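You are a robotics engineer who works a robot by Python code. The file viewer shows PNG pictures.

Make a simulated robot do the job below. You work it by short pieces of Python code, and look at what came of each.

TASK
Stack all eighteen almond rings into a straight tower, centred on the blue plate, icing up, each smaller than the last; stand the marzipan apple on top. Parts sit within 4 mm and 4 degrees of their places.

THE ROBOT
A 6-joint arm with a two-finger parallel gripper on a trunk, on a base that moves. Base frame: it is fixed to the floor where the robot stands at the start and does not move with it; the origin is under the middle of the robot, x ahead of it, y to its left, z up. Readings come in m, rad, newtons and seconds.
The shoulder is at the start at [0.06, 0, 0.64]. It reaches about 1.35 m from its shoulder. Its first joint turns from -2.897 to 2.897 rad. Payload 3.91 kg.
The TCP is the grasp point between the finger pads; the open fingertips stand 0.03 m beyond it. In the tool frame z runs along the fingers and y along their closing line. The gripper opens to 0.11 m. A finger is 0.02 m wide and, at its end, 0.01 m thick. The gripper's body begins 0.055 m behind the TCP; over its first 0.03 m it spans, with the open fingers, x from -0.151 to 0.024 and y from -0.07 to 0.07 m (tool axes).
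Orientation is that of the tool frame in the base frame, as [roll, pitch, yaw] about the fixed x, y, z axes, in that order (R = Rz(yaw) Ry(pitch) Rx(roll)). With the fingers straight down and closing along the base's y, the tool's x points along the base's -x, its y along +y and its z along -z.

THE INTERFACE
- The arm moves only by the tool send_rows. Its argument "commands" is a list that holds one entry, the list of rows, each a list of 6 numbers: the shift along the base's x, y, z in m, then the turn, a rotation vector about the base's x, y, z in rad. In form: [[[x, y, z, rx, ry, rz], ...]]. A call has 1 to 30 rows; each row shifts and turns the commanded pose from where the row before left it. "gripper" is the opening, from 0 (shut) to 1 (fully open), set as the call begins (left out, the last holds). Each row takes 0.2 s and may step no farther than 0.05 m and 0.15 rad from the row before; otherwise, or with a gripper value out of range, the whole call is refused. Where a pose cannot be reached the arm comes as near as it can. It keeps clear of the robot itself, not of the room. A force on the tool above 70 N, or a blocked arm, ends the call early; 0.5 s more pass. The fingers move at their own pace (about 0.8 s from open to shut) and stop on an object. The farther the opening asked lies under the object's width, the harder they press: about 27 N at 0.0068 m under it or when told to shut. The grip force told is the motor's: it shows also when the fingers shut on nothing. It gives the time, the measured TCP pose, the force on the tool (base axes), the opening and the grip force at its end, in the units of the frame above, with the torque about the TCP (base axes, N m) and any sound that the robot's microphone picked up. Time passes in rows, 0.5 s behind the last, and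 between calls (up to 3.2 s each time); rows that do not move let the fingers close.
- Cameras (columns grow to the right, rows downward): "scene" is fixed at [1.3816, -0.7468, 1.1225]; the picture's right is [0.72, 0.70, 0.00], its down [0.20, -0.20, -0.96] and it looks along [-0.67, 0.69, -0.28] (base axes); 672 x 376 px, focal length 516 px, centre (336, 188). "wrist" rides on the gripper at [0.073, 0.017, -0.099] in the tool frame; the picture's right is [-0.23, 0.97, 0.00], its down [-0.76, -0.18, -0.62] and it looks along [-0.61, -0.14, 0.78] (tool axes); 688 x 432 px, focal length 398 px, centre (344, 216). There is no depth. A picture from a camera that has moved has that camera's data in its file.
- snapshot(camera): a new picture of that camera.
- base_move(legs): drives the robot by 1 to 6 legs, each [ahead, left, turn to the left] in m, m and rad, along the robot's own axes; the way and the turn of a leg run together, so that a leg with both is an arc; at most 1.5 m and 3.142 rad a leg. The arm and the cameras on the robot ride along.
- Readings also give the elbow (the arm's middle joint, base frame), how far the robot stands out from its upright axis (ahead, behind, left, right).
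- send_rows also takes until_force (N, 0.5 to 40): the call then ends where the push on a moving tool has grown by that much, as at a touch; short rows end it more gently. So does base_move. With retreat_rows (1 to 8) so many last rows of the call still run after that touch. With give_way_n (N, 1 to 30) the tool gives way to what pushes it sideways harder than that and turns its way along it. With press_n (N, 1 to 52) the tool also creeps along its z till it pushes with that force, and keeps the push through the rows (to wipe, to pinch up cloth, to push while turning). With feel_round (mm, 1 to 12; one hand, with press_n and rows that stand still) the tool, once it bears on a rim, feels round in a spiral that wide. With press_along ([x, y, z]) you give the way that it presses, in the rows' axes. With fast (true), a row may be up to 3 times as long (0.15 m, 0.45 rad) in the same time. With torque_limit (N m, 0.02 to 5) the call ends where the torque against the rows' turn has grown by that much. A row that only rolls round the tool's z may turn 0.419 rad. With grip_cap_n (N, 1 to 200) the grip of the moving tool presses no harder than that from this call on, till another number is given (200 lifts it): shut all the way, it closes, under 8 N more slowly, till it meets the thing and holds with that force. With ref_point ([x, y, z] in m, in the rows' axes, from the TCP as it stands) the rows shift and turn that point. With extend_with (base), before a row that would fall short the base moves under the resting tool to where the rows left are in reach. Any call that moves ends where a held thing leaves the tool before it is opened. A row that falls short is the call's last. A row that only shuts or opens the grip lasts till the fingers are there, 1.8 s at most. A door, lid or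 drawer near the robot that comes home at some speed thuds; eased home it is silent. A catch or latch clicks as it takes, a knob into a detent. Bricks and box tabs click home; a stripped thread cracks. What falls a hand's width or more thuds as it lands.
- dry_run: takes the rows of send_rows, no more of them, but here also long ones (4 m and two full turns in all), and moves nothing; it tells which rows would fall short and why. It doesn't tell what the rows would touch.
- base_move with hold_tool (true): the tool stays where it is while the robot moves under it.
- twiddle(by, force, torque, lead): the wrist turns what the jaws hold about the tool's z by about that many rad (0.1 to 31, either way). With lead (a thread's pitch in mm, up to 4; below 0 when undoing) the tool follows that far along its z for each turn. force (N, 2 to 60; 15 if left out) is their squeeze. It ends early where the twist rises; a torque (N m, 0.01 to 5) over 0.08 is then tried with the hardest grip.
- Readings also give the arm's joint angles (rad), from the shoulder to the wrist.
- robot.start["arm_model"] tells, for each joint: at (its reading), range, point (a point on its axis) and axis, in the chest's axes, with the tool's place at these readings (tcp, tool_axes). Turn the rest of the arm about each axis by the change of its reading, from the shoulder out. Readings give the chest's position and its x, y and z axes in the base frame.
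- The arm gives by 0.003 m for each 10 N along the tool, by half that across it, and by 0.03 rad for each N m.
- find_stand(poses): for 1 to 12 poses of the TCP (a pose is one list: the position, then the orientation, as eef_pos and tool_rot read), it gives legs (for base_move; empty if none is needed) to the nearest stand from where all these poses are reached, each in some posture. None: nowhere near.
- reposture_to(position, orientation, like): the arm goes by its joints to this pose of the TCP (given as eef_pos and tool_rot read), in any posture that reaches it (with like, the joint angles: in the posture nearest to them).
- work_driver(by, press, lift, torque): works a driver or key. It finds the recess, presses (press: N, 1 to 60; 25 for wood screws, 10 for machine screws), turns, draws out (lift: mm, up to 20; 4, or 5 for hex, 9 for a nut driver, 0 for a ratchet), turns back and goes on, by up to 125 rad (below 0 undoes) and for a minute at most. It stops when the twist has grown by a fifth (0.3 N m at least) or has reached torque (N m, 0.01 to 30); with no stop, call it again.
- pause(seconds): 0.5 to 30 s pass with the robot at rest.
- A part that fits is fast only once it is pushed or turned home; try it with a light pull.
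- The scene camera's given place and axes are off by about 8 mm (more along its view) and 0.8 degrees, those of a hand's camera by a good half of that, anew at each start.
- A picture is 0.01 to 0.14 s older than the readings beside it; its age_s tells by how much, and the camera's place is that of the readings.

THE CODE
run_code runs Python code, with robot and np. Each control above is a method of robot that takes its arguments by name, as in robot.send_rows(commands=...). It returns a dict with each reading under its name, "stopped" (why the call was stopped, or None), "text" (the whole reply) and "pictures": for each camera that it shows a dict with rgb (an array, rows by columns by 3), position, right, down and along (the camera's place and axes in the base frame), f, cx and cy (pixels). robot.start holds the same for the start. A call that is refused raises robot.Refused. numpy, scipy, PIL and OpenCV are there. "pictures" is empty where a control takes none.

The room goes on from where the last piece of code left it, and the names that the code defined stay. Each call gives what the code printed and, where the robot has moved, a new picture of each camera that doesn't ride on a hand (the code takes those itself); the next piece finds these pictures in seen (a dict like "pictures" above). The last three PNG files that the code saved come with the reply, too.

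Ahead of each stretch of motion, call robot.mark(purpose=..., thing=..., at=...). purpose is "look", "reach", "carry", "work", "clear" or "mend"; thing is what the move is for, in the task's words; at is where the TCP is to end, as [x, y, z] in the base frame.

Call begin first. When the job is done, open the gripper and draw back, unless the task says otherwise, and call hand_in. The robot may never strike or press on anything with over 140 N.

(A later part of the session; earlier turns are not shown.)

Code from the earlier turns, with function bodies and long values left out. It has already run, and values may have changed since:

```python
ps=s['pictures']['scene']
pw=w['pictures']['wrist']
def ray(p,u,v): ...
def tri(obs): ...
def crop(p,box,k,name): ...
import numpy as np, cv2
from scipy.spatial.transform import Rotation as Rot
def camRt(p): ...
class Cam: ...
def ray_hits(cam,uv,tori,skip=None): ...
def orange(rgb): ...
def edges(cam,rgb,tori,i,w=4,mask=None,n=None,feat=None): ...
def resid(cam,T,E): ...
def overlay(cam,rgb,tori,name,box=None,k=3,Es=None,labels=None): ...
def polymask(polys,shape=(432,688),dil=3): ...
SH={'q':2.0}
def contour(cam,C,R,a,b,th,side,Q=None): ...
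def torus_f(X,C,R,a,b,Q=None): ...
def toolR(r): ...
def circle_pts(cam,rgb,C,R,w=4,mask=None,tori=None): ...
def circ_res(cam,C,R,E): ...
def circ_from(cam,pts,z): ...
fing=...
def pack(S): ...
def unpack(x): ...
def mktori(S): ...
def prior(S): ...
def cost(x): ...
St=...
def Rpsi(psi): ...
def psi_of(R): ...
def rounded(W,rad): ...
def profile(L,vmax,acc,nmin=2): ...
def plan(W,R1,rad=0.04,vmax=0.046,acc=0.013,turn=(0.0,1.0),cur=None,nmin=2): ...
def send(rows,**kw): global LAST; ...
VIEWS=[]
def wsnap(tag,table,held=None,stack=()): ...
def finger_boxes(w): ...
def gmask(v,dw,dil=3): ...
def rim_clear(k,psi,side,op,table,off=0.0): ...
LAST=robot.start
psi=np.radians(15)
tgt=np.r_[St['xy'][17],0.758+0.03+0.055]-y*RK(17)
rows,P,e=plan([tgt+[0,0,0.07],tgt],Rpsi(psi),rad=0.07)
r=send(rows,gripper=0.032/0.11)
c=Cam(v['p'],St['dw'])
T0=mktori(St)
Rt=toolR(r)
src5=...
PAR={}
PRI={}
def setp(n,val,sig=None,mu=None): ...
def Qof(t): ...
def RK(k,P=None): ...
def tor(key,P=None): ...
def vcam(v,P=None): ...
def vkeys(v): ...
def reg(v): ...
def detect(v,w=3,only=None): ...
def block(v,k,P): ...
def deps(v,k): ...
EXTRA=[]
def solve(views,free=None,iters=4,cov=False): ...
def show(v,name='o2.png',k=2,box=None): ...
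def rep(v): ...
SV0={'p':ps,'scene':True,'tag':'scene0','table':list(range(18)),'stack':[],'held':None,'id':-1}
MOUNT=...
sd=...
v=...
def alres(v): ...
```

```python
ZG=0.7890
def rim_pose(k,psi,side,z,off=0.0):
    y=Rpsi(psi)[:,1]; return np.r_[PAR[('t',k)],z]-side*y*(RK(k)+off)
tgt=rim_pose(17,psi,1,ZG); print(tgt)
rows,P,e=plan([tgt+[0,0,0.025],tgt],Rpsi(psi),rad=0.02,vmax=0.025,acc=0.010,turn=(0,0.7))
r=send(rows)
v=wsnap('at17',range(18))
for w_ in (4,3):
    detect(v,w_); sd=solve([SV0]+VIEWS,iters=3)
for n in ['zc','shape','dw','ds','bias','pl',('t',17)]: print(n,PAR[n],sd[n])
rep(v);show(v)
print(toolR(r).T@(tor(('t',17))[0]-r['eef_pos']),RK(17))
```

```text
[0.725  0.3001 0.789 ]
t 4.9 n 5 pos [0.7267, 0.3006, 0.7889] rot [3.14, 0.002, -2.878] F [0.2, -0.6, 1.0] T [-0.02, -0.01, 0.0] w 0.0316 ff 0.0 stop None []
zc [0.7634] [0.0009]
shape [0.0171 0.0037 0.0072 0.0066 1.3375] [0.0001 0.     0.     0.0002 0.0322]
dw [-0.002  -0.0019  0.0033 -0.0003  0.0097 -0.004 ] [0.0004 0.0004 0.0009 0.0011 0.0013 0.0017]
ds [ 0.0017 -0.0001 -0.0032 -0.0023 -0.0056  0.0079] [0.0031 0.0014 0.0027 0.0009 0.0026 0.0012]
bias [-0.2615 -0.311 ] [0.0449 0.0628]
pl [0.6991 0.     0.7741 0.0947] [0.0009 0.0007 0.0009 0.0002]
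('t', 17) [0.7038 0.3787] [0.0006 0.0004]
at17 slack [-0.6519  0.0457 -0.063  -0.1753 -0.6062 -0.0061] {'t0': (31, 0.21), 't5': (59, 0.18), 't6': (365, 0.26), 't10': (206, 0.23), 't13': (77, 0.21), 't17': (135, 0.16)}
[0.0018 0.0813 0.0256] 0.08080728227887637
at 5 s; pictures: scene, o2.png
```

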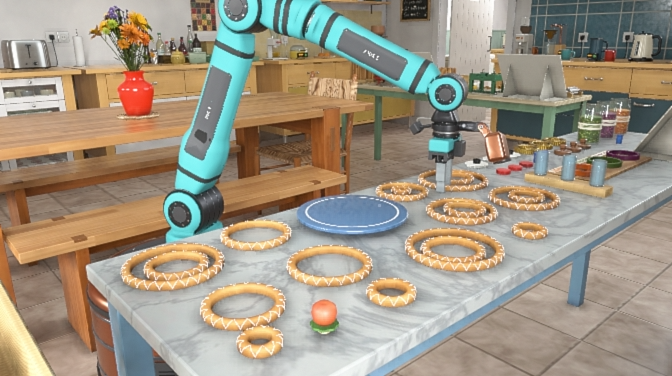

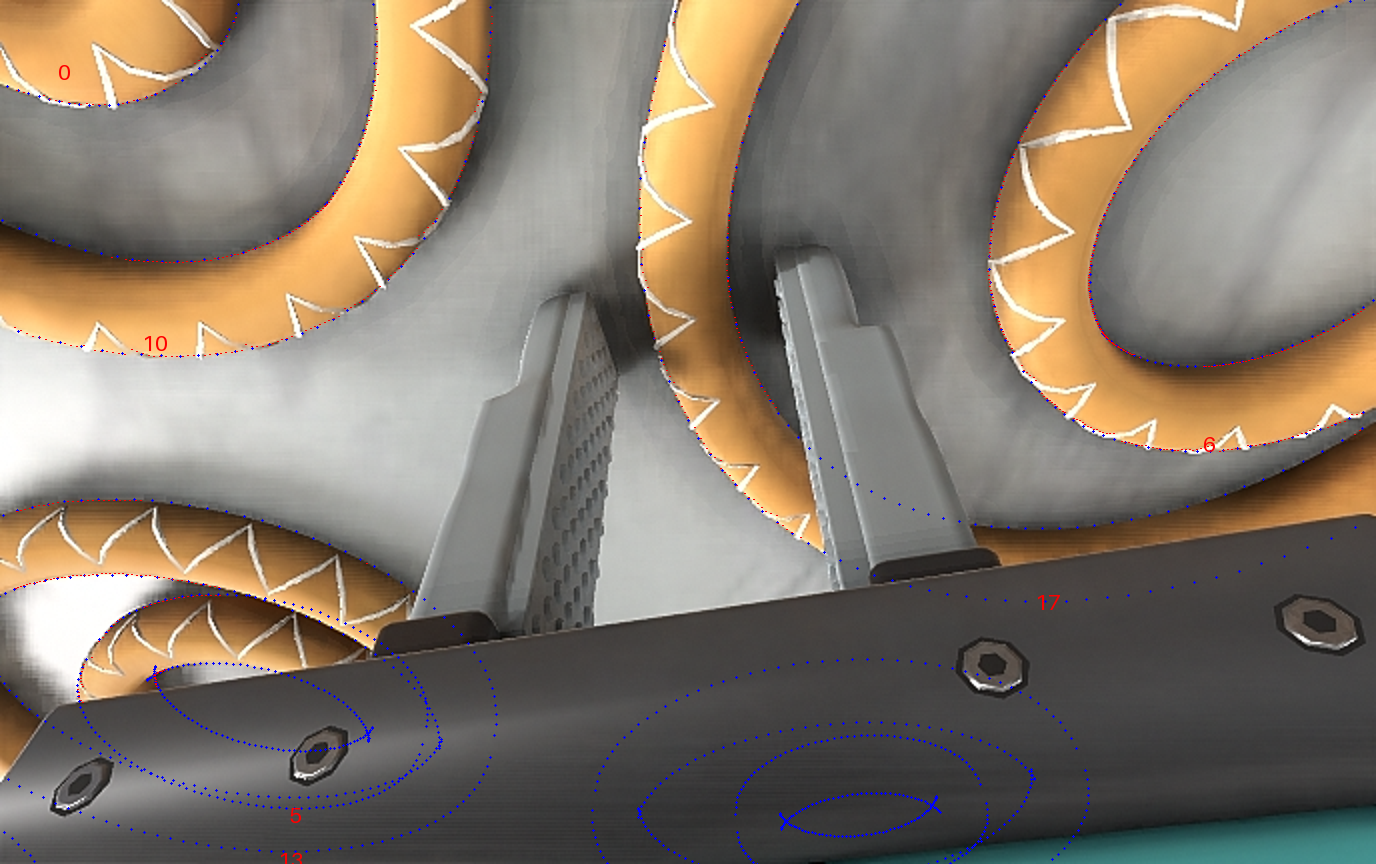

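```python
CMD={'p':np.array([0.7267,0.3011,0.7889]),'R':Rot.from_rotvec(rows[:,3:].sum(0)).as_matrix()@Rpsi(psi)}
print(Rot.from_matrix(CMD['R']).as_euler('xyz'))
def cur(): return {'eef_pos':CMD['p'],'tool_rot':Rot.from_matrix(CMD['R']).as_euler('xyz')}
def go(W,R1,still=0,tail=0,gripper=None,extra={},**kw):
    rows,P,e=plan(W,R1,cur=cur(),**kw)
    rows=np.r_[np.zeros((still,6)),rows,np.zeros((tail,6))]
    a=dict(extra)
    if gripper is not None: a['gripper']=float(gripper/0.11)
    r=send(rows,**a)
    if r['stopped'] is None: CMD['p']=np.array(W[-1],float);CMD['R']=R1
    else: CMD['p']=np.array(r['eef_pos']);CMD['R']=toolR(r); print(r['text'])
    print('   err mm',(np.array(r['eef_pos'])-CMD['p'])*1000,'mrad',Rot.from_matrix(toolR(r)@CMD['R'].T).as_rotvec()*1000)
    return r
up=CMD['p']+[0,0,0.055]
robot.mark(purpose='carry',thing='largest almond ring',at=rim_pose(17,psi,1,0.806).tolist() and (np.r_[PAR['pl'][:2],0.806]-Rpsi(psi)[:,1]*RK(17)).tolist())
r=go([up],Rpsi(psi),still=4,gripper=0.009,vmax=0.03,acc=0.010)
v=wsnap('lift17',range(17),held=17); reg(v)
def init_held(v,k,loc):
    r=v['r'];setp(('h',k,v['id']),np.r_[np.array(r['eef_pos'])+toolR(r)@np.array(loc),0,0],[.004,.004,.003,.05,.05])
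init_held(v,17,[0,RK(17),0.0256])
for w_ in (8,4,3):
    detect(v,w_); sd=solve([v],free=lambda n:n[0] in 'hv' and isinstance(n,tuple))
hk=('h',17,v['id']);print(PAR[hk],sd[hk],toolR(r).T@(PAR[hk][:3]-r['eef_pos'])); rep(v);show(v)
def ssnap(tag,table,stack=(),held=None):
    p=robot.snapshot(camera='scene')['pictures']['scene']
    return {'p':p,'scene':True,'tag':tag,'table':list(table),'stack':list(stack),'held':held,'id':VIEWS[-1]['id'],'E':{}}
sv=ssnap('s',range(17),held=17); show(sv,'o1.png',6,(340,100,560,230))
```

```text
[ 3.14    0.004  -2.8826]
t 7.3 n 9 pos [0.7257, 0.3014, 0.8447] rot [-3.139, 0.0, -2.878] F [0.1, -0.6, -0.2] T [-0.03, -0.01, 0.04] w 0.0135 ff 17.7 stop None []
   err mm [-1.   0.3  0.8] mrad [-2.5037 -0.6733  1.7933]
[0.7109 0.3798 0.8171 0.0001 0.0034] [0.0005 0.0001 0.0006 0.0051 0.0087] [-0.0062  0.0796  0.0274]
lift17 slack [ 0.9971 -0.1867  1.0391  0.1967  0.2638  0.988 ] {'t5': (249, 0.22), 't6': (384, 0.21), 't10': (221, 0.16), 't13': (310, 0.21), 't14': (15, 0.2), 't16': (23, 0.07), 'h17': (90, 0.13), 't0': (17, 0.14)}
at 7 s; pictures: scene, o2.png, o1.png
```

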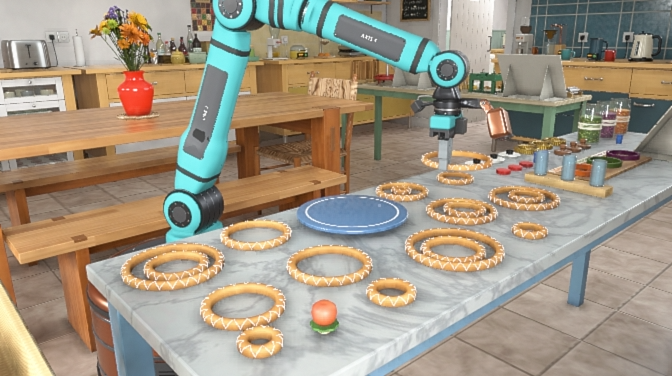

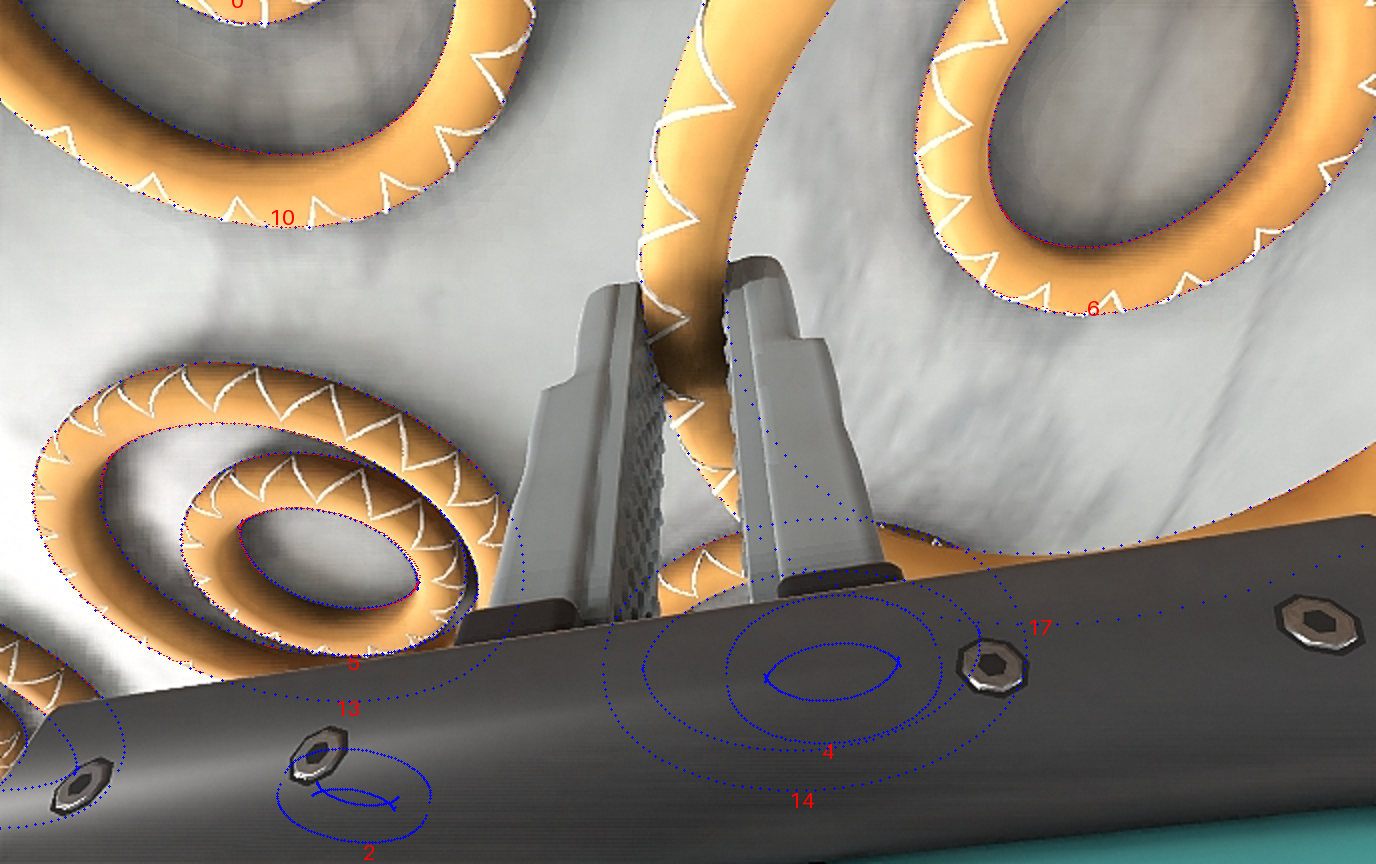

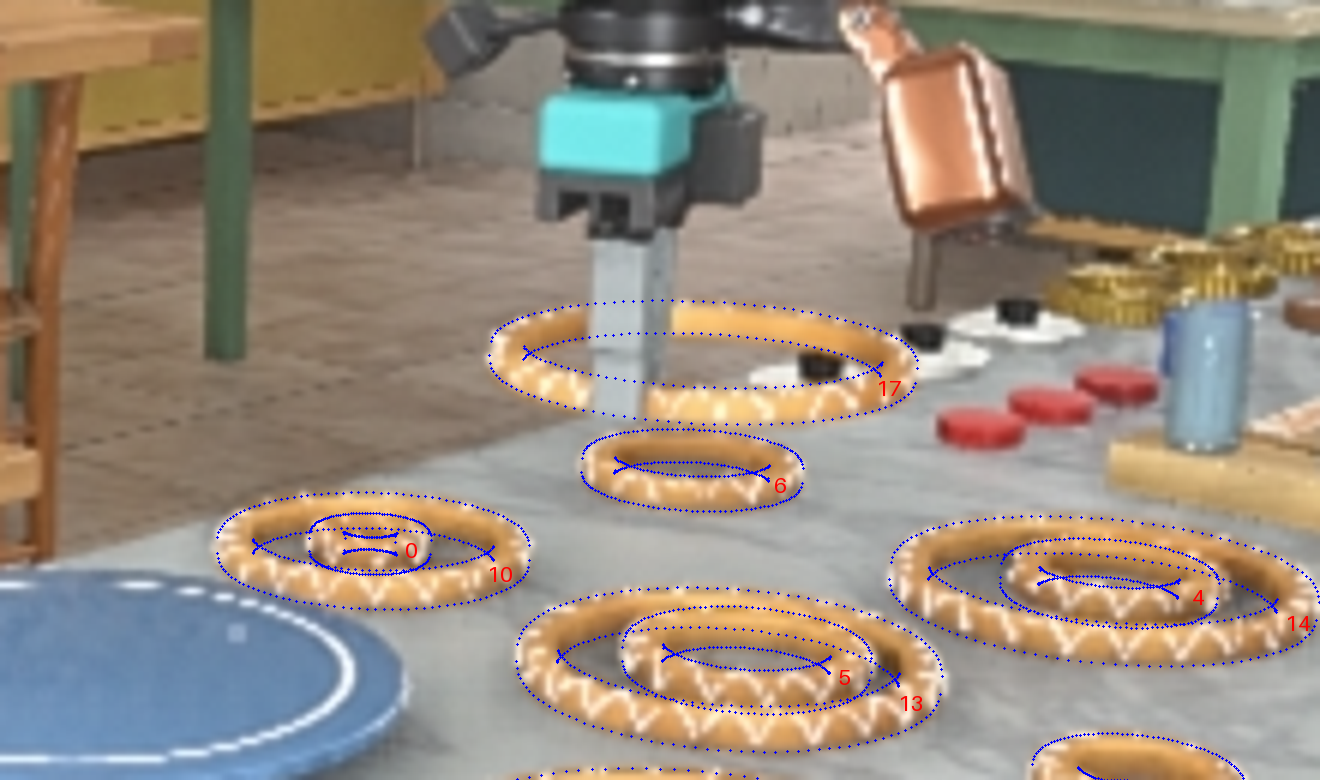

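```python
src=open('vis.py').read()
exec(src[src.index('def edges'):src.index('def resid')].replace('/1.5,60,400','/2.0,60,900'))
for x in VIEWS: PRI[('v',x['id'])]=(np.zeros(6),np.array([.0006]*3+[.001]*3))
def held_loc(v):
    # ring centre and axis in the tool frame, by way of the camera's own frame
    c=vcam(v); T=tor(('h',v['held'],v['id'])); m=Cam(MOUNT,PAR['dw'])
    return m.t+m.R@(c.R.T@(T[0]-c.t)), m.R@(c.R.T@T[4][:,2])
for x in VIEWS: detect(x,3)
sd=solve([SV0]+VIEWS,iters=3)
for n in ['zc','shape','dw','ds','bias','pl']: print(n,PAR[n],sd[n])
for x in VIEWS:
    rep(x); print('   mount by reading',toolR(x['r']).T@(Cam(x['p']).t-x['r']['eef_pos']))
loc,ax=held_loc(v);print(loc,ax)
psi=np.radians(18);R1=Rpsi(psi)
tgt=np.r_[PAR['pl'][:2],0]-R1@loc; tgt[2]=0.824
robot.mark(purpose='carry',thing='largest almond ring',at=[tgt[0],tgt[1],0.807])
r=go([np.r_[tgt[:2],0.846],tgt],R1,rad=[(0.07,0.02)])
v=wsnap('hp17',range(17),held=17); reg(v); init_held(v,17,loc)
for w_ in (6,3):
    detect(v,w_); sd=solve([v],free=lambda n:n[0] in 'hv' and isinstance(n,tuple))
rep(v);show(v);print(held_loc(v),PAR[('h',17,v['id'])])
```

```text
zc [0.7641] [0.0009]
shape [0.0171 0.0037 0.0071 0.0066 1.3299] [0.0001 0.     0.     0.0002 0.0292]
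dw [-0.0018 -0.0018  0.0032  0.      0.0083 -0.0019] [0.0004 0.0004 0.0008 0.0011 0.0016 0.002 ]
ds [-0.0001 -0.001  -0.0007 -0.0023 -0.0043  0.0083] [0.0034 0.0014 0.0037 0.0009 0.0028 0.0013]
bias [-0.2516 -0.3065] [0.0447 0.0693]
pl [0.6981 0.0003 0.7747 0.0946] [0.001  0.0009 0.001  0.0003]
start slack [ 0.2911 -0.0241 -0.0395  0.0194  0.4097 -0.37  ] {'t0': (107, 0.27), 't5': (83, 0.2), 't6': (111, 0.21), 't10': (314, 0.25), 't13': (142, 0.15), 't17': (288, 0.19), 'pl': (128, 0.17)}
   mount by reading [ 0.0726  0.0176 -0.0981]
hover17 slack [ 0.0775 -0.0397 -0.323   0.0637  0.4662 -0.1294] {'t0': (20, 0.24), 't5': (119, 0.14), 't6': (294, 0.15), 't10': (202, 0.14), 't13': (198, 0.15), 't14': (37, 0.09), 't16': (16, 0.09), 't17': (345, 0.13)}
   mount by reading [ 0.0722  0.0172 -0.099 ]
at17 slack [-1.0842  0.0895 -0.5493 -0.3009 -0.374  -0.1933] {'t0': (23, 0.17), 't5': (43, 0.18), 't6': (272, 0.26), 't10': (230, 0.2), 't13': (62, 0.21), 't17': (221, 0.17)}
   mount by reading [ 0.0734  0.0174 -0.1005]
lift17 slack [ 0.7348 -0.1786  0.7272  0.2863 -0.1598  0.7467] {'t5': (187, 0.21), 't6': (286, 0.18), 't10': (190, 0.14), 't13': (229, 0.19), 't14': (11, 0.16), 't16': (18, 0.07), 'h17': (138, 0.12), 't0': (12, 0.13)}
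   mount by reading [ 0.074   0.016  -0.0986]
[-0.007   0.0799  0.0262] [-0.005  -0.0045 -1.    ]
t 10.9 n 12 pos [0.7153, -0.0794, 0.8261] rot [-3.142, -0.004, -2.831] F [0.0, 0.9, -0.7] T [-0.05, -0.05, -0.01] w 0.0134 ff 17.1 stop None []
   err mm [-0.8868 -1.5019  2.1   ] mrad [-0.8416  3.9316 -3.5674]
hp17 slack [-0.3767 -0.4454 -0.7751  0.2251 -0.7479  0.4778] {'t11': (56, 2.13), 't12': (167, 0.19), 'h17': (133, 0.1), 'pl': (21, 0.54)}
(array([-0.0069,  0.0799,  0.0261]), array([-0.0009,  0.0012, -1.    ])) [ 0.6958 -0.0016  0.7988 -0.004   0.005 ]
at 11 s; pictures: scene, o2.png
```

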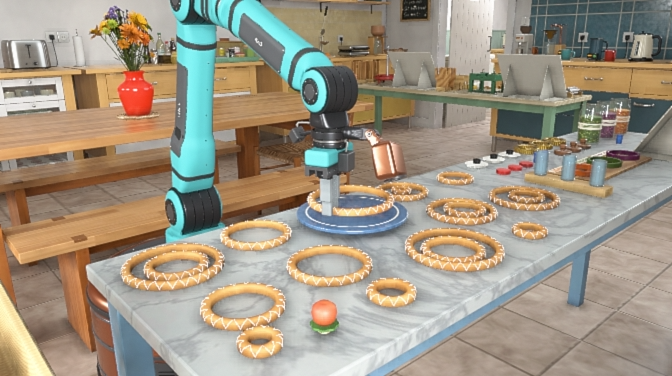

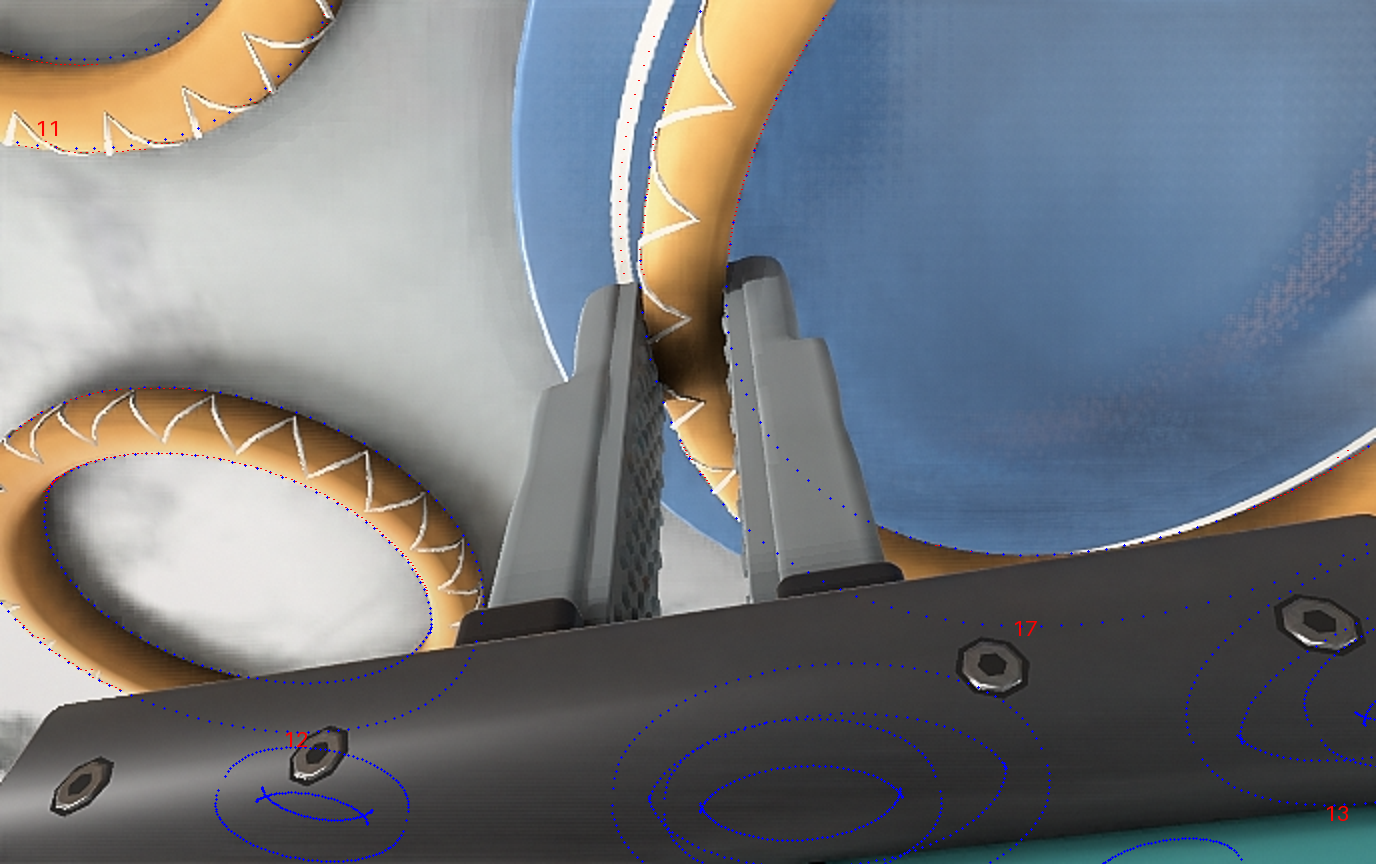

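```python
sv=ssnap('s_hp17',range(17),held=17)
def scene_mask(sv):
    # the hand's own outline in the scene picture
    r=LAST;c=vcam(sv);Rt=toolR(r);t=np.array(r['eef_pos']);w=r['gripper_width'];polys=[]
    for B in list(finger_boxes(w))+[np.array([(x,y,z) for x in(-.155,.1) for y in(-.075,.075) for z in(-.05,-.25)])]:
        polys.append(cv2.convexHull(c.proj(t+B@Rt.T).astype(np.float32))[:,0])
    sv['mask']=polymask(polys,shape=(376,672),dil=2)
scene_mask(sv); detect(sv,2,only=[('h',17,v['id']),('t',6),'pl'])
SVS=[SV0,sv]
for it in range(2):
    detect(v,4); sd=solve(SVS+VIEWS,iters=3)
for n in ['zc','shape','dw','ds','bias','pl']: print(n,PAR[n],sd[n])
rep(v);rep(sv);h=PAR[('h',17,v['id'])];print(h,held_loc(v))
d=PAR['pl'][:3]+[0,0,0.007]-h[:3];print('d',d)
assert np.linalg.norm(d[:2])<0.006 and -0.021<d[2]<-0.013
p1=CMD['p']+d+[0,0,-0.0003]
r=go([p1+[0,0,0.007],p1],CMD['R'],rad=0.005,vmax=0.008,acc=0.005,tail=2)
v=wsnap('set17',range(17),held=17); reg(v); init_held(v,17,loc)
for w_ in (6,3):
    detect(v,w_); sd=solve([v],free=lambda n:n[0] in 'hv' and isinstance(n,tuple))
rep(v);show(v);print(held_loc(v),PAR[('h',17,v['id'])],PAR['pl'])
```

```text
zc [0.7643] [0.0008]
shape [0.0171 0.0037 0.0071 0.0066 1.3331] [0.0001 0.     0.     0.0002 0.0279]
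dw [-0.002  -0.0018  0.0032 -0.      0.0098 -0.004 ] [0.0004 0.0004 0.0008 0.001  0.0012 0.0014]
ds [ 0.0024 -0.0007  0.0014 -0.002  -0.0058  0.0078] [0.0018 0.0011 0.0019 0.0008 0.0015 0.0007]
bias [-0.252  -0.3022] [0.0434 0.0687]
pl [0.6989 0.0006 0.775  0.0945] [0.0007 0.0005 0.0008 0.0002]
hp17 slack [-0.0497 -0.032  -0.1227  0.0039 -0.0511 -0.01  ] {'t11': (109, 0.19), 't12': (169, 0.13), 'h17': (121, 0.1), 'pl': (19, 0.4)}
s_hp17 slack None {'t6': (60, 0.13), 'h17': (88, 0.42), 'pl': (158, 0.06)}
[ 0.6964 -0.0012  0.7985 -0.0039  0.0003] (array([-0.0068,  0.0798,  0.0263]), array([ 0.0034,  0.0028, -1.    ]))
d [ 0.0025  0.0018 -0.0165]
t 12.2 n 6 pos [0.7191, -0.0766, 0.808] rot [-3.142, -0.004, -2.831] F [0.2, -0.4, -0.1] T [-0.06, -0.02, 0.01] w 0.0134 ff 17.9 stop None []
   err mm [ 0.3899 -0.5412  0.7697] mrad [-0.8416  3.9316 -3.5674]
set17 slack [ 0.2537  0.5888 -0.6261 -0.5108  0.043  -0.742 ] {'t11': (80, 0.34), 't12': (123, 0.21), 'h17': (118, 0.1), 'pl': (18, 0.95)}
(array([-0.0065,  0.08  ,  0.026 ]), array([-0.0051,  0.0018, -1.    ])) [ 0.6993  0.0014  0.7815 -0.0069  0.0082] [0.6989 0.0006 0.775  0.0945]
at 12 s; pictures: scene, o2.png
```

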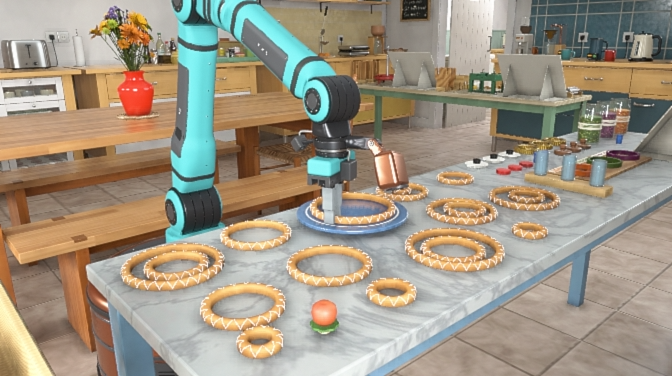

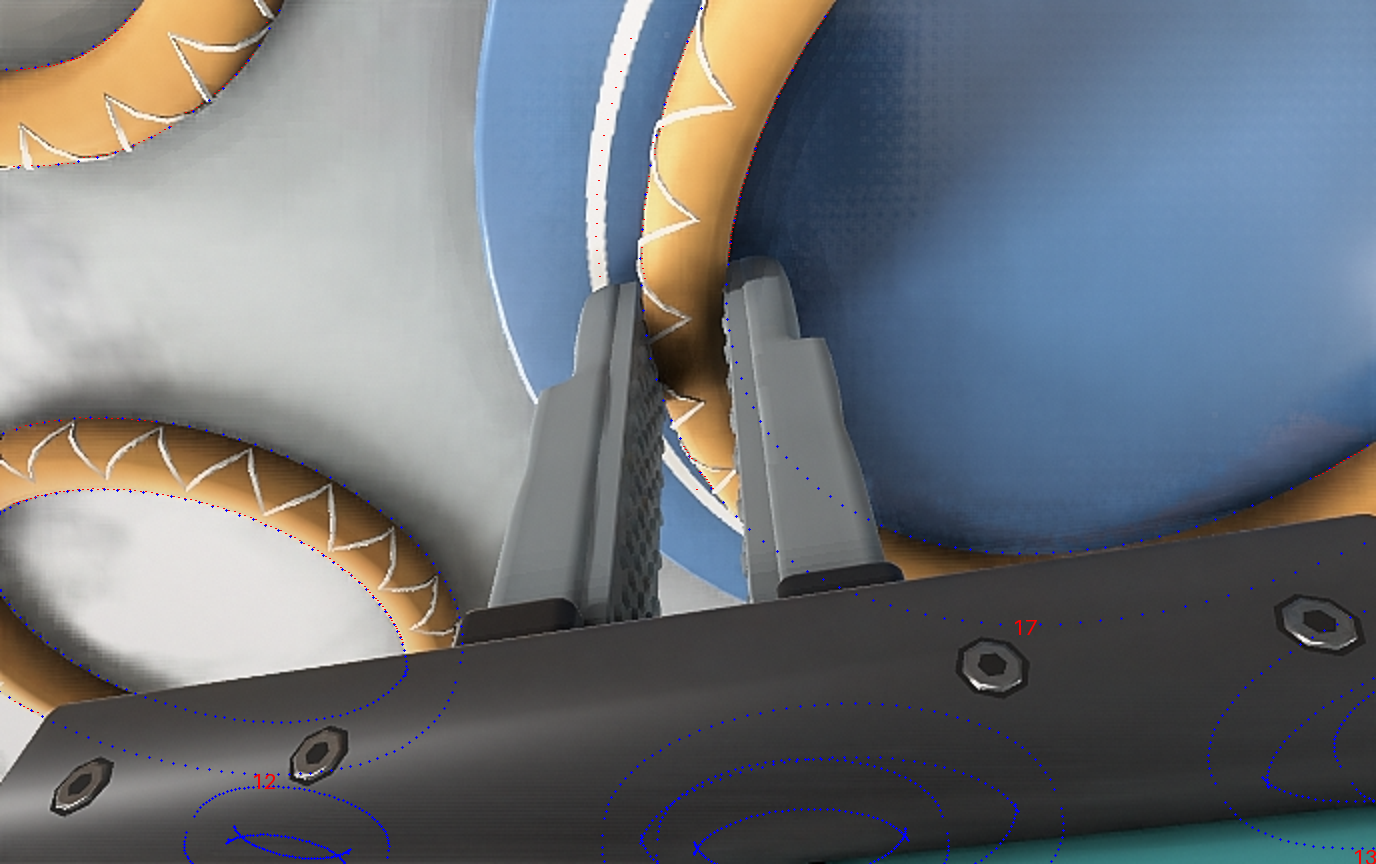

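```python
setp(('s',17),[0.6993,0.0014,0.7812,0,0],[.003,.003,.002,.003,.003])
TABLE=list(range(17));STACK=[17]
def isloc(n): return isinstance(n,tuple) and n[0] in 'hv'
def release(op):
    robot.mark(purpose='clear',thing='almond ring just set',at=(CMD['p']+[0,0,0.03]).tolist())
psi=np.radians(20); k=16; side=-1
hv=rim_pose(k,psi,side,0.832)
robot.mark(purpose='clear',thing='largest almond ring',at=(CMD['p']+[0,0,0.04]).tolist())
rows,P,e=plan([CMD['p']+[0,0,0.05],np.r_[hv[:2],0.857],hv],Rpsi(psi),cur=cur(),rad=[(0.03,0.05),(0.06,0.025)],turn=(0.12,0.9));print(P)
r=send(np.zeros((1,6)),gripper=0.030/0.11)
v=wsnap('rel17',TABLE,stack=STACK)
for w_ in (6,3):
    detect(v,w_); sd=solve([v],free=lambda n:isloc(n) or n==('s',17))
rep(v);print(PAR[('s',17)])
robot.mark(purpose='reach',thing='2nd largest almond ring',at=[hv[0],hv[1],ZG])
r=go([CMD['p']+[0,0,0.05],np.r_[hv[:2],0.857],hv],Rpsi(psi),rad=[(0.03,0.05),(0.06,0.025)],turn=(0.12,0.9))
v=wsnap('hover16',TABLE,stack=STACK)
sv=ssnap('s17',TABLE,STACK); scene_mask(sv); detect(sv,2,only=[('s',17),'pl',('t',6)]); SVS.append(sv)
for w_ in (8,4,3):
    detect(v,w_); sd=solve([v],free=lambda n:isinstance(n,tuple) and n[0] in 'vt') if w_>4 else solve(SVS+VIEWS,iters=2)
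for n in ['zc','shape','dw','ds','bias','pl',('s',17),('t',16),('t',8)]: print(n,PAR[n],sd[n])
rep(v);rep(sv);show(v);show(sv,'o1.png',8,(280,170,430,250))
```

```text
[[ 0.7187 -0.0761  0.8072]
 [ 0.7187 -0.0761  0.8158]
 [ 0.7198 -0.0753  0.8363]
 [ 0.7402 -0.0605  0.855 ]
 [ 0.7751 -0.0354  0.8572]
 [ 0.81   -0.0101  0.8571]
 [ 0.845   0.0151  0.8571]
 [ 0.8799  0.0403  0.8567]
 [ 0.9051  0.0585  0.8512]
 [ 0.9169  0.067   0.8391]
 [ 0.9181  0.0679  0.832 ]]
t 12.8 n 1 pos [0.7181, -0.0767, 0.8074] rot [3.138, 0.001, -2.833] F [0.6, -0.3, 0.1] T [0.0, 0.02, 0.0] w 0.03 ff 0.0 stop None []
rel17 slack [ 0.3083  0.7364 -0.2462 -0.8251  0.1802 -0.6874] {'t11': (80, 0.3), 't12': (106, 0.21), 's17': (206, 0.16), 'pl': (33, 0.46)}
[0.6991 0.0016 0.7802 0.     0.0013]
t 15.9 n 10 pos [0.918, 0.0675, 0.8325] rot [3.135, 0.001, -2.795] F [-0.9, -0.7, 0.3] T [-0.02, -0.02, -0.02] w 0.03 ff 0.0 stop None []
   err mm [-0.1022 -0.3953  0.5   ] mrad [ 6.5387  1.307  -2.4699]
Traceback (most recent call last):
  File "code15", line 19, in <module>
    sv=ssnap('s17',TABLE,STACK); scene_mask(sv); detect(sv,2,only=[('s',17),'pl',('t',6)]); SVS.append(sv)
  File "code12", line 27, in ssnap
    return {'p':p,'scene':True,'tag':tag,'table':list(table),'stack':list(stack),'held':held,'id':VIEWS[-1]['id'],'E':{}}
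                                                                                                  ~~~~~~~~~^^^^^^
KeyError: 'id'
at 16 s; pictures: scene
```

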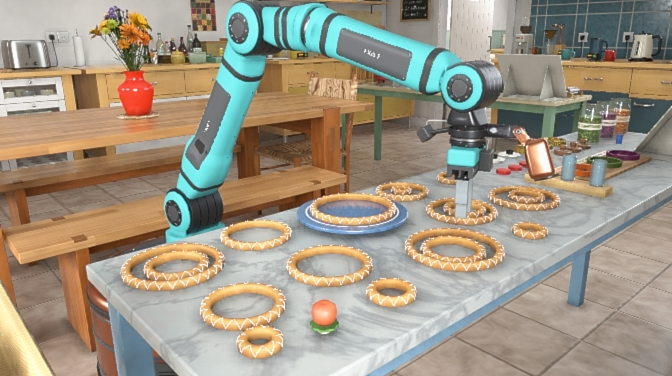

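```python
_ws=wsnap
def wsnap(*a,**k):
    v=_ws(*a,**k); reg(v); PRI[('v',v['id'])]=(np.zeros(6),np.array([.0006]*3+[.001]*3)); return v
reg(v)
for x in VIEWS: PRI[('v',x['id'])]=(np.zeros(6),np.array([.0006]*3+[.001]*3))
sv=ssnap('s17',TABLE,STACK); scene_mask(sv); detect(sv,2,only=[('s',17),'pl',('t',6)]); SVS.append(sv)
import time;t_=time.time()
for w_ in (8,4,3):
    detect(v,w_); sd=solve([v],free=lambda n:isinstance(n,tuple) and n[0] in 'vt') if w_>4 else solve(SVS+VIEWS,iters=2)
for n in ['zc','shape','dw','ds','bias','pl',('s',17),('t',16),('t',8)]: print(n,PAR[n],sd[n])
rep(v);rep(sv);show(v);show(sv,'o1.png',8,(280,170,430,250));print(time.time()-t_)
```

```text
zc [0.764] [0.0007]
shape [0.0171 0.0037 0.0071 0.0065 1.3152] [0.     0.     0.     0.0001 0.024 ]
dw [-0.0021 -0.0016  0.0031  0.0007  0.0104 -0.004 ] [0.0004 0.0004 0.0007 0.0009 0.0009 0.001 ]
ds [ 0.0015 -0.0006  0.001  -0.0022 -0.0052  0.0077] [0.0016 0.001  0.0016 0.0007 0.0014 0.0006]
bias [-0.2236 -0.2861] [0.0407 0.0658]
pl [0.699  0.0003 0.7748 0.0945] [0.0006 0.0005 0.0007 0.0001]
('s', 17) [ 0.6988  0.0015  0.7801 -0.0001  0.0009] [0.0006 0.0005 0.0007 0.0019 0.0023]
('t', 16) [ 0.9438 -0.004 ] [0.0007 0.0005]
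('t', 8) [ 0.9487 -0.0144] [0.0007 0.0005]
hover16 slack [-0.003   0.2479  0.433   0.2964  0.5796  0.4185] {'t2': (44, 0.22), 't5': (104, 0.2), 't8': (303, 0.24), 't13': (228, 0.23), 't16': (343, 0.22)}
s17 slack None {'s17': (203, 0.19), 'pl': (73, 0.07)}
8.402067184448242
at 16 s; pictures: o2.png, o1.png
```

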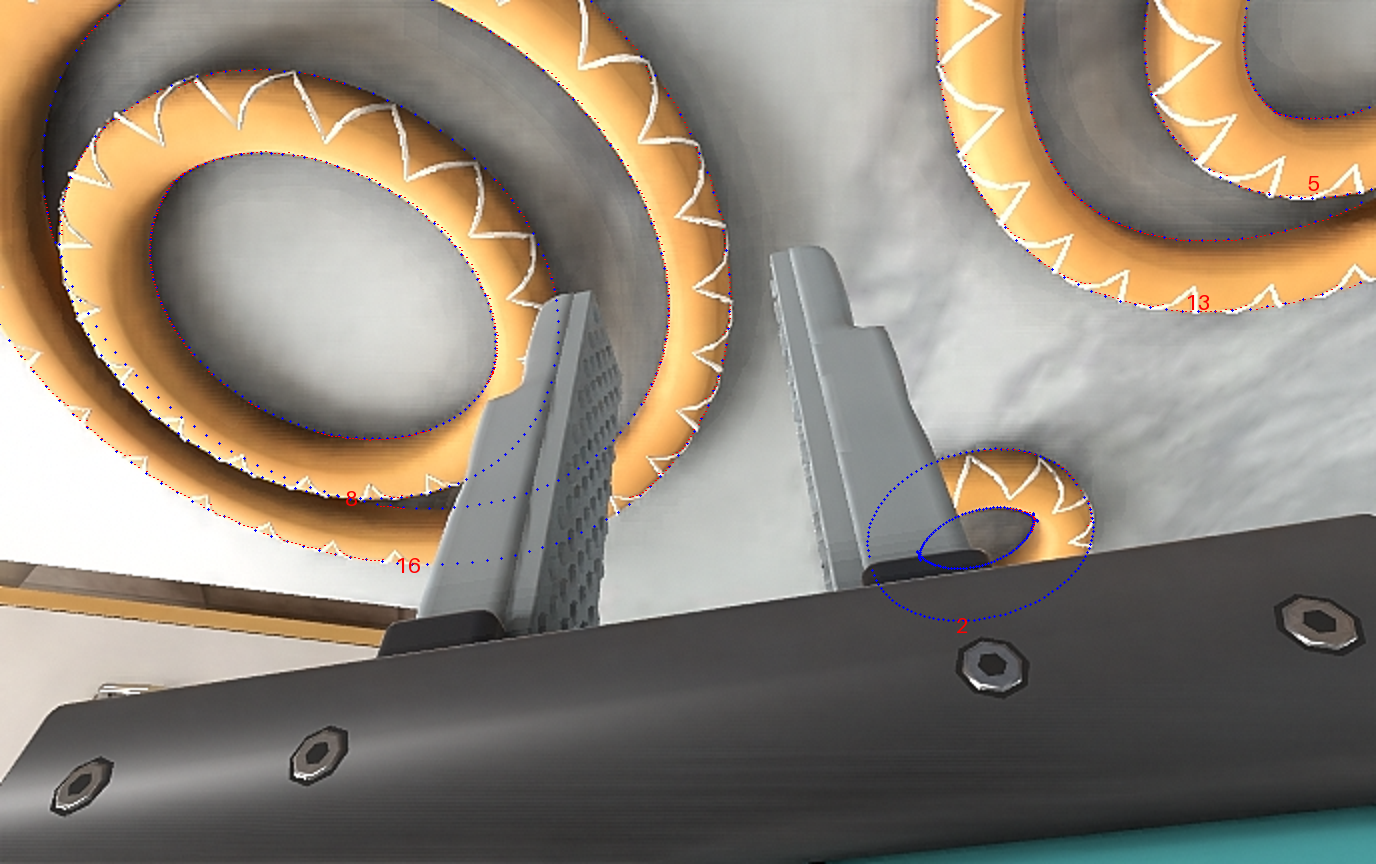

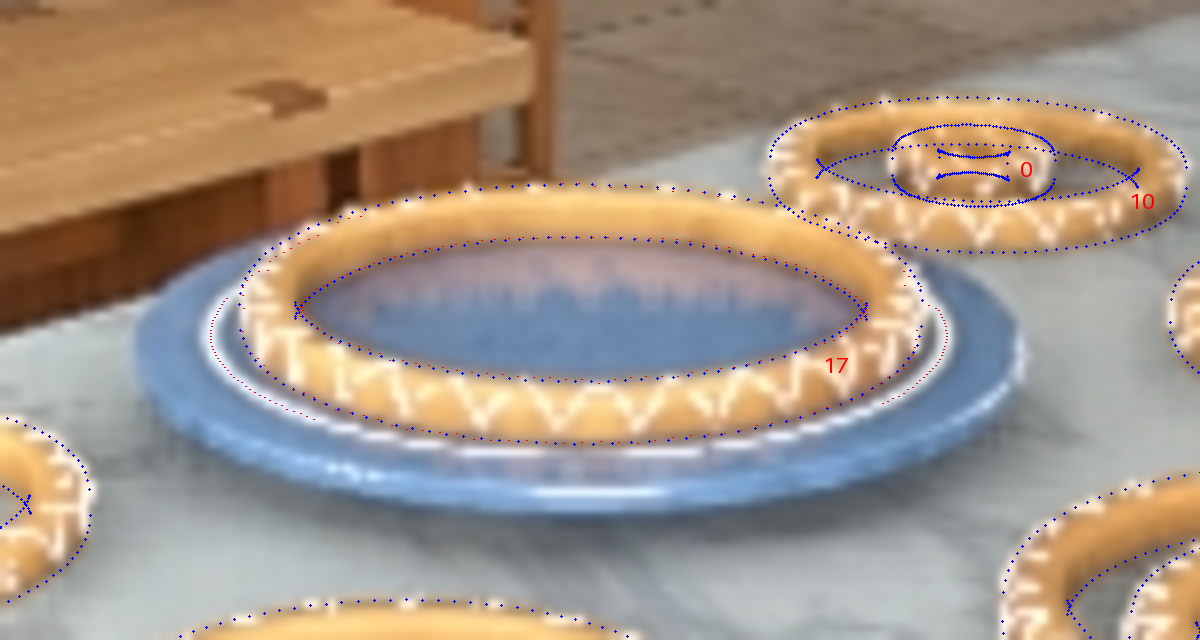

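```python
src6=r'''
HR=0.0131
APPLE=np.array([1.0,-0.33])
def tower_d(X):
    d=np.full(len(X),1.0); c=PAR['pl']
    rr=np.linalg.norm(X[:,:2]-c[:2],axis=1)
    for R,z in [(0.116,0.775)]+[(RK(k)+0.0075,PAR[('s',k)][2]+0.0068) for k in STACK]:
        a=rr-R;b=X[:,2]-z
        d=np.minimum(d,np.where((a<0)&(b<0),np.maximum(a,b),np.hypot(np.maximum(a,0),np.maximum(b,0))))
    return d
def table_d(X,skip=None):
    d=np.full(len(X),1.0)
    for k in TABLE:
        if k==skip: continue
        a=abs(np.linalg.norm(X[:,:2]-PAR[('t',k)],axis=1)-RK(k))-0.0073;b=X[:,2]-0.771
        d=np.minimum(d,np.where((a<0)&(b<0),np.maximum(a,b),np.hypot(np.maximum(a,0),np.maximum(b,0))))
    if APPLE is not None:
        a=np.linalg.norm(X[:,:2]-APPLE,axis=1)-0.022;b=X[:,2]-0.815
        d=np.minimum(d,np.hypot(np.maximum(a,0),np.maximum(b,0)))
    a=0.52-X[:,1];b=X[:,2]-0.86
    return np.minimum(d,np.hypot(np.maximum(a,0),np.maximum(b,0)))
def grid(x,y,z,n=(3,3,3)): return np.array(np.meshgrid(np.linspace(*x,n[0]),np.linspace(*y,n[1]),np.linspace(*z,n[2]))).reshape(3,-1).T
def arm_pts(p):
    S=np.array([0.06,0,0.64]);Wr=p+[0,0,0.205];d=Wr-S;L=np.linalg.norm(d);l1,l2=0.595,0.549
    a=(l1*l1-l2*l2+L*L)/(2*L);h=np.sqrt(max(l1*l1-a*a,0));u=d/L;n=np.array([0,0,1.])-u*u[2];n/=np.linalg.norm(n)
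    E=S+a*u+h*n; return E+np.linspace(0,1,40)[:,None]*(Wr-E)
def check(P,e,Ra,Rb,op,held=None,loc=None,skip=None):
    rv=Rot.from_matrix(Rb@Ra.T).as_rotvec()
    fing=np.concatenate([grid((-.01,.01),(s*op/2,s*(op/2+.01)),(0,.03),(3,2,3)) for s in(-1,1)]+[grid((-.01,.01),(s*op/2,s*(op/2+.02)),(-.055,0),(3,2,4)) for s in(-1,1)])
    body=np.concatenate([grid((-.06,.03),(-.07,.07),(-.15,-.055),(5,9,4)),grid((-.16,-.06),(-.05,.05),(-.15,-.055),(6,6,4)),grid((.03,.105),(-.03,.05),(-.15,-.08),(5,5,4))])
    parts={'fing':fing,'body':body}
    if held is not None:
        th=np.linspace(0,6.283,48); parts['ring']=np.concatenate([np.c_[np.cos(th)*(RK(held)+o),np.sin(th)*(RK(held)+o),0*th+0.0066]+loc for o in(-.007,.007)])
    out={}
    for t in np.arange(0,len(P)-1+1e-6,0.25):
        p=np.array([np.interp(t,np.arange(len(P)),P[:,j]) for j in range(3)]);R=Rot.from_rotvec(rv*np.interp(t,np.arange(len(P)),e)).as_matrix()@Ra
        for n,X in parts.items():
            Y=p+X@R.T
            out.setdefault(n+'/tower',[]).append(tower_d(Y).min()); out.setdefault(n+'/table',[]).append(table_d(Y,skip).min())
        out.setdefault('arm/tower',[]).append(tower_d(arm_pts(p)).min()-0.055)
    return {n:np.array(x) for n,x in out.items()}
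def pchk(o): print('   clear',{n:(int(x.min()*1000),float(x.argmin()/4)) for n,x in o.items() if x.min()<0.06})
def look(W,R1,op,held=None,loc=None,skip=None,**kw):
    rows,P,e=plan(W,R1,cur=cur(),**kw); o=check(P,e,CMD['R'],R1,op,held,loc,skip); pchk(o); return o,len(rows)
def ztop(): return PAR[('s',STACK[-1])][2]
def descend_pick(k,psi,side,off=0.0):
    t=rim_pose(k,psi,side,ZG,off) if side else np.r_[PAR[('t',k)],ZG]
    h=CMD['p'][2]-ZG
    W=[t+[0,0,min(0.03,h*0.7)],t]; kw=dict(rad=[(0.03,0.012)],vmax=0.025,acc=0.010,turn=(0,max(0.3,1-0.02/h)))
    o,n=look(W,Rpsi(psi),LAST['gripper_width'],**kw)
    assert o['fing/table'].min()>0.0015 and o['body/tower'].min()>0.008
    return go(W,Rpsi(psi),**kw)
def carry_plan(k,psi2,loc,gap=0.017):
    R1=Rpsi(psi2); hp=np.r_[PAR['pl'][:2],ztop()+HR+gap]-R1@loc
    p0=CMD['p']; zt=hp[2]+0.018
    c0=(p0+CMD['R']@loc)[:2]; c1=PAR['pl'][:2]; D=np.linalg.norm(c0-c1)
    need=RK(k)+RK(STACK[-1])+0.015+0.035
    W=[p0+[0,0,0.055]];rad=[(0.025,0.05)]
    if zt>p0[2]+0.085:
        f=max(0.0,1-need/D); q=p0+(hp-p0)*f; q[2]=zt; W.append(q); rad.append(0.05)
    else: W[0][2]=max(zt,W[0][2])
    W+=[np.r_[hp[:2],zt],hp];rad.append((0.06,0.018))
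    return W,R1,dict(rad=rad,turn=(0.1,0.92))
def measure_held(k,loc,tag):
    v=wsnap(tag,TABLE,held=k,stack=STACK[-3:]); 
    c=vcam(v);m=Cam(MOUNT,PAR['dw']); hk=('h',k,v['id']); best=None
    for dx in ((0,) if tag.startswith('set') else (0,-.006,.006)):
        l=np.array(loc)+[dx,0,0]; X=c.t+c.R@(m.R.T@(l-m.t)); setp(hk,np.r_[X,0,0],[.005,.004,.002,.03,.03])
        for w_ in (8,4):
            detect(v,w_,only=[hk]); 
            if hk in v['E']: solve([v],free=lambda n:n==hk,iters=3)
        if hk not in v['E']: continue
        sc=(abs(block(v,hk,PAR))<0.6).sum()
        if best is None or sc>best[0]: best=(sc,PAR[hk].copy())
    setp(hk,best[1],[.005,.004,.002,.015,.015]);PRI[hk][0][3:]=0
    for w_ in (5,3):
        detect(v,w_); sd=solve([v],free=isloc,iters=3)
    rep(v); print('   held',PAR[hk],'sd',sd[hk],'loc',*held_loc(v)); return v,PAR[hk]
def lift_carry(k,psi2,loc,grip,name,gap=0.017):
    W,R1,kw=carry_plan(k,psi2,loc,gap)
    o,n=look(W,R1,grip+0.005,k,loc,k,**kw)
    assert o['ring/tower'].min()>0.011 and o['body/tower'].min()>0.008 and o['fing/tower'].min()>0.01 and o['arm/tower'].min()>0.005 and n<=27
    robot.mark(purpose='carry',thing=name,at=(W[-1]-[0,0,gap]).tolist())
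    r=go(W,R1,still=3,gripper=grip,**kw)
    TABLE.remove(k)
    return measure_held(k,loc,'hp%d'%k)
def nm(k):
    n=18-k; return 'almond ring no. %d by size'%n
'''
exec(src6)
cS=vcam(SV0); ap=cS.onz(np.array(973/3-.5),np.array(940/3-.5),0.757+0.033); print('apple',ap); APPLE=ap[:2]
k=16;psi=np.radians(20);side=-1
r=descend_pick(k,psi,side)
loc=np.array([0,side*(RK(k)-0.0005),0.0258])
v,h=lift_carry(k,np.radians(10),loc,0.009,nm(k))
show(v)
```

```text
apple [ 0.969  -0.3459  0.79  ]
   clear {'fing/table': (6, 3.0)}
t 17.1 n 4 pos [0.9176, 0.068, 0.7906] rot [3.137, 0.001, -2.795] F [0.1, 0.3, 1.5] T [-0.04, -0.03, 0.0] w 0.03 ff 0.1 stop None []
   err mm [ 0.1189 -0.2284  1.6   ] mrad [ 4.6585  0.6253 -2.4709]
   clear {'fing/tower': (19, 10.0), 'fing/table': (16, 0.0), 'ring/tower': (16, 10.0), 'ring/table': (3, 0.0)}
t 20.4 n 13 pos [0.6862, 0.0761, 0.836] rot [-3.141, 0.001, -2.966] F [0.6, 0.1, -1.5] T [0.07, -0.01, 0.01] w 0.0157 ff 19.8 stop None []
   err mm [ 0.4653  0.5326 -0.0236] mrad [-0.4094 -1.0879  1.0594]
hp16 slack [ 0.1493  1.2885 -1.4976  1.0355  0.6187  0.7151] {'h16': (221, 0.14), 't0': (69, 0.34), 't10': (240, 0.37), 't12': (34, 0.21), 't13': (25, 0.1), 's17': (162, 0.71), 'pl': (20, 0.32)}
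   held [ 0.696  -0.0009  0.8122 -0.0048 -0.0018] sd [0.0003 0.0001 0.0003 0.0025 0.0028] loc [ 0.0016 -0.0765  0.0259] [-0.0016  0.0061 -1.    ]
at 20 s; pictures: scene, o2.png
```

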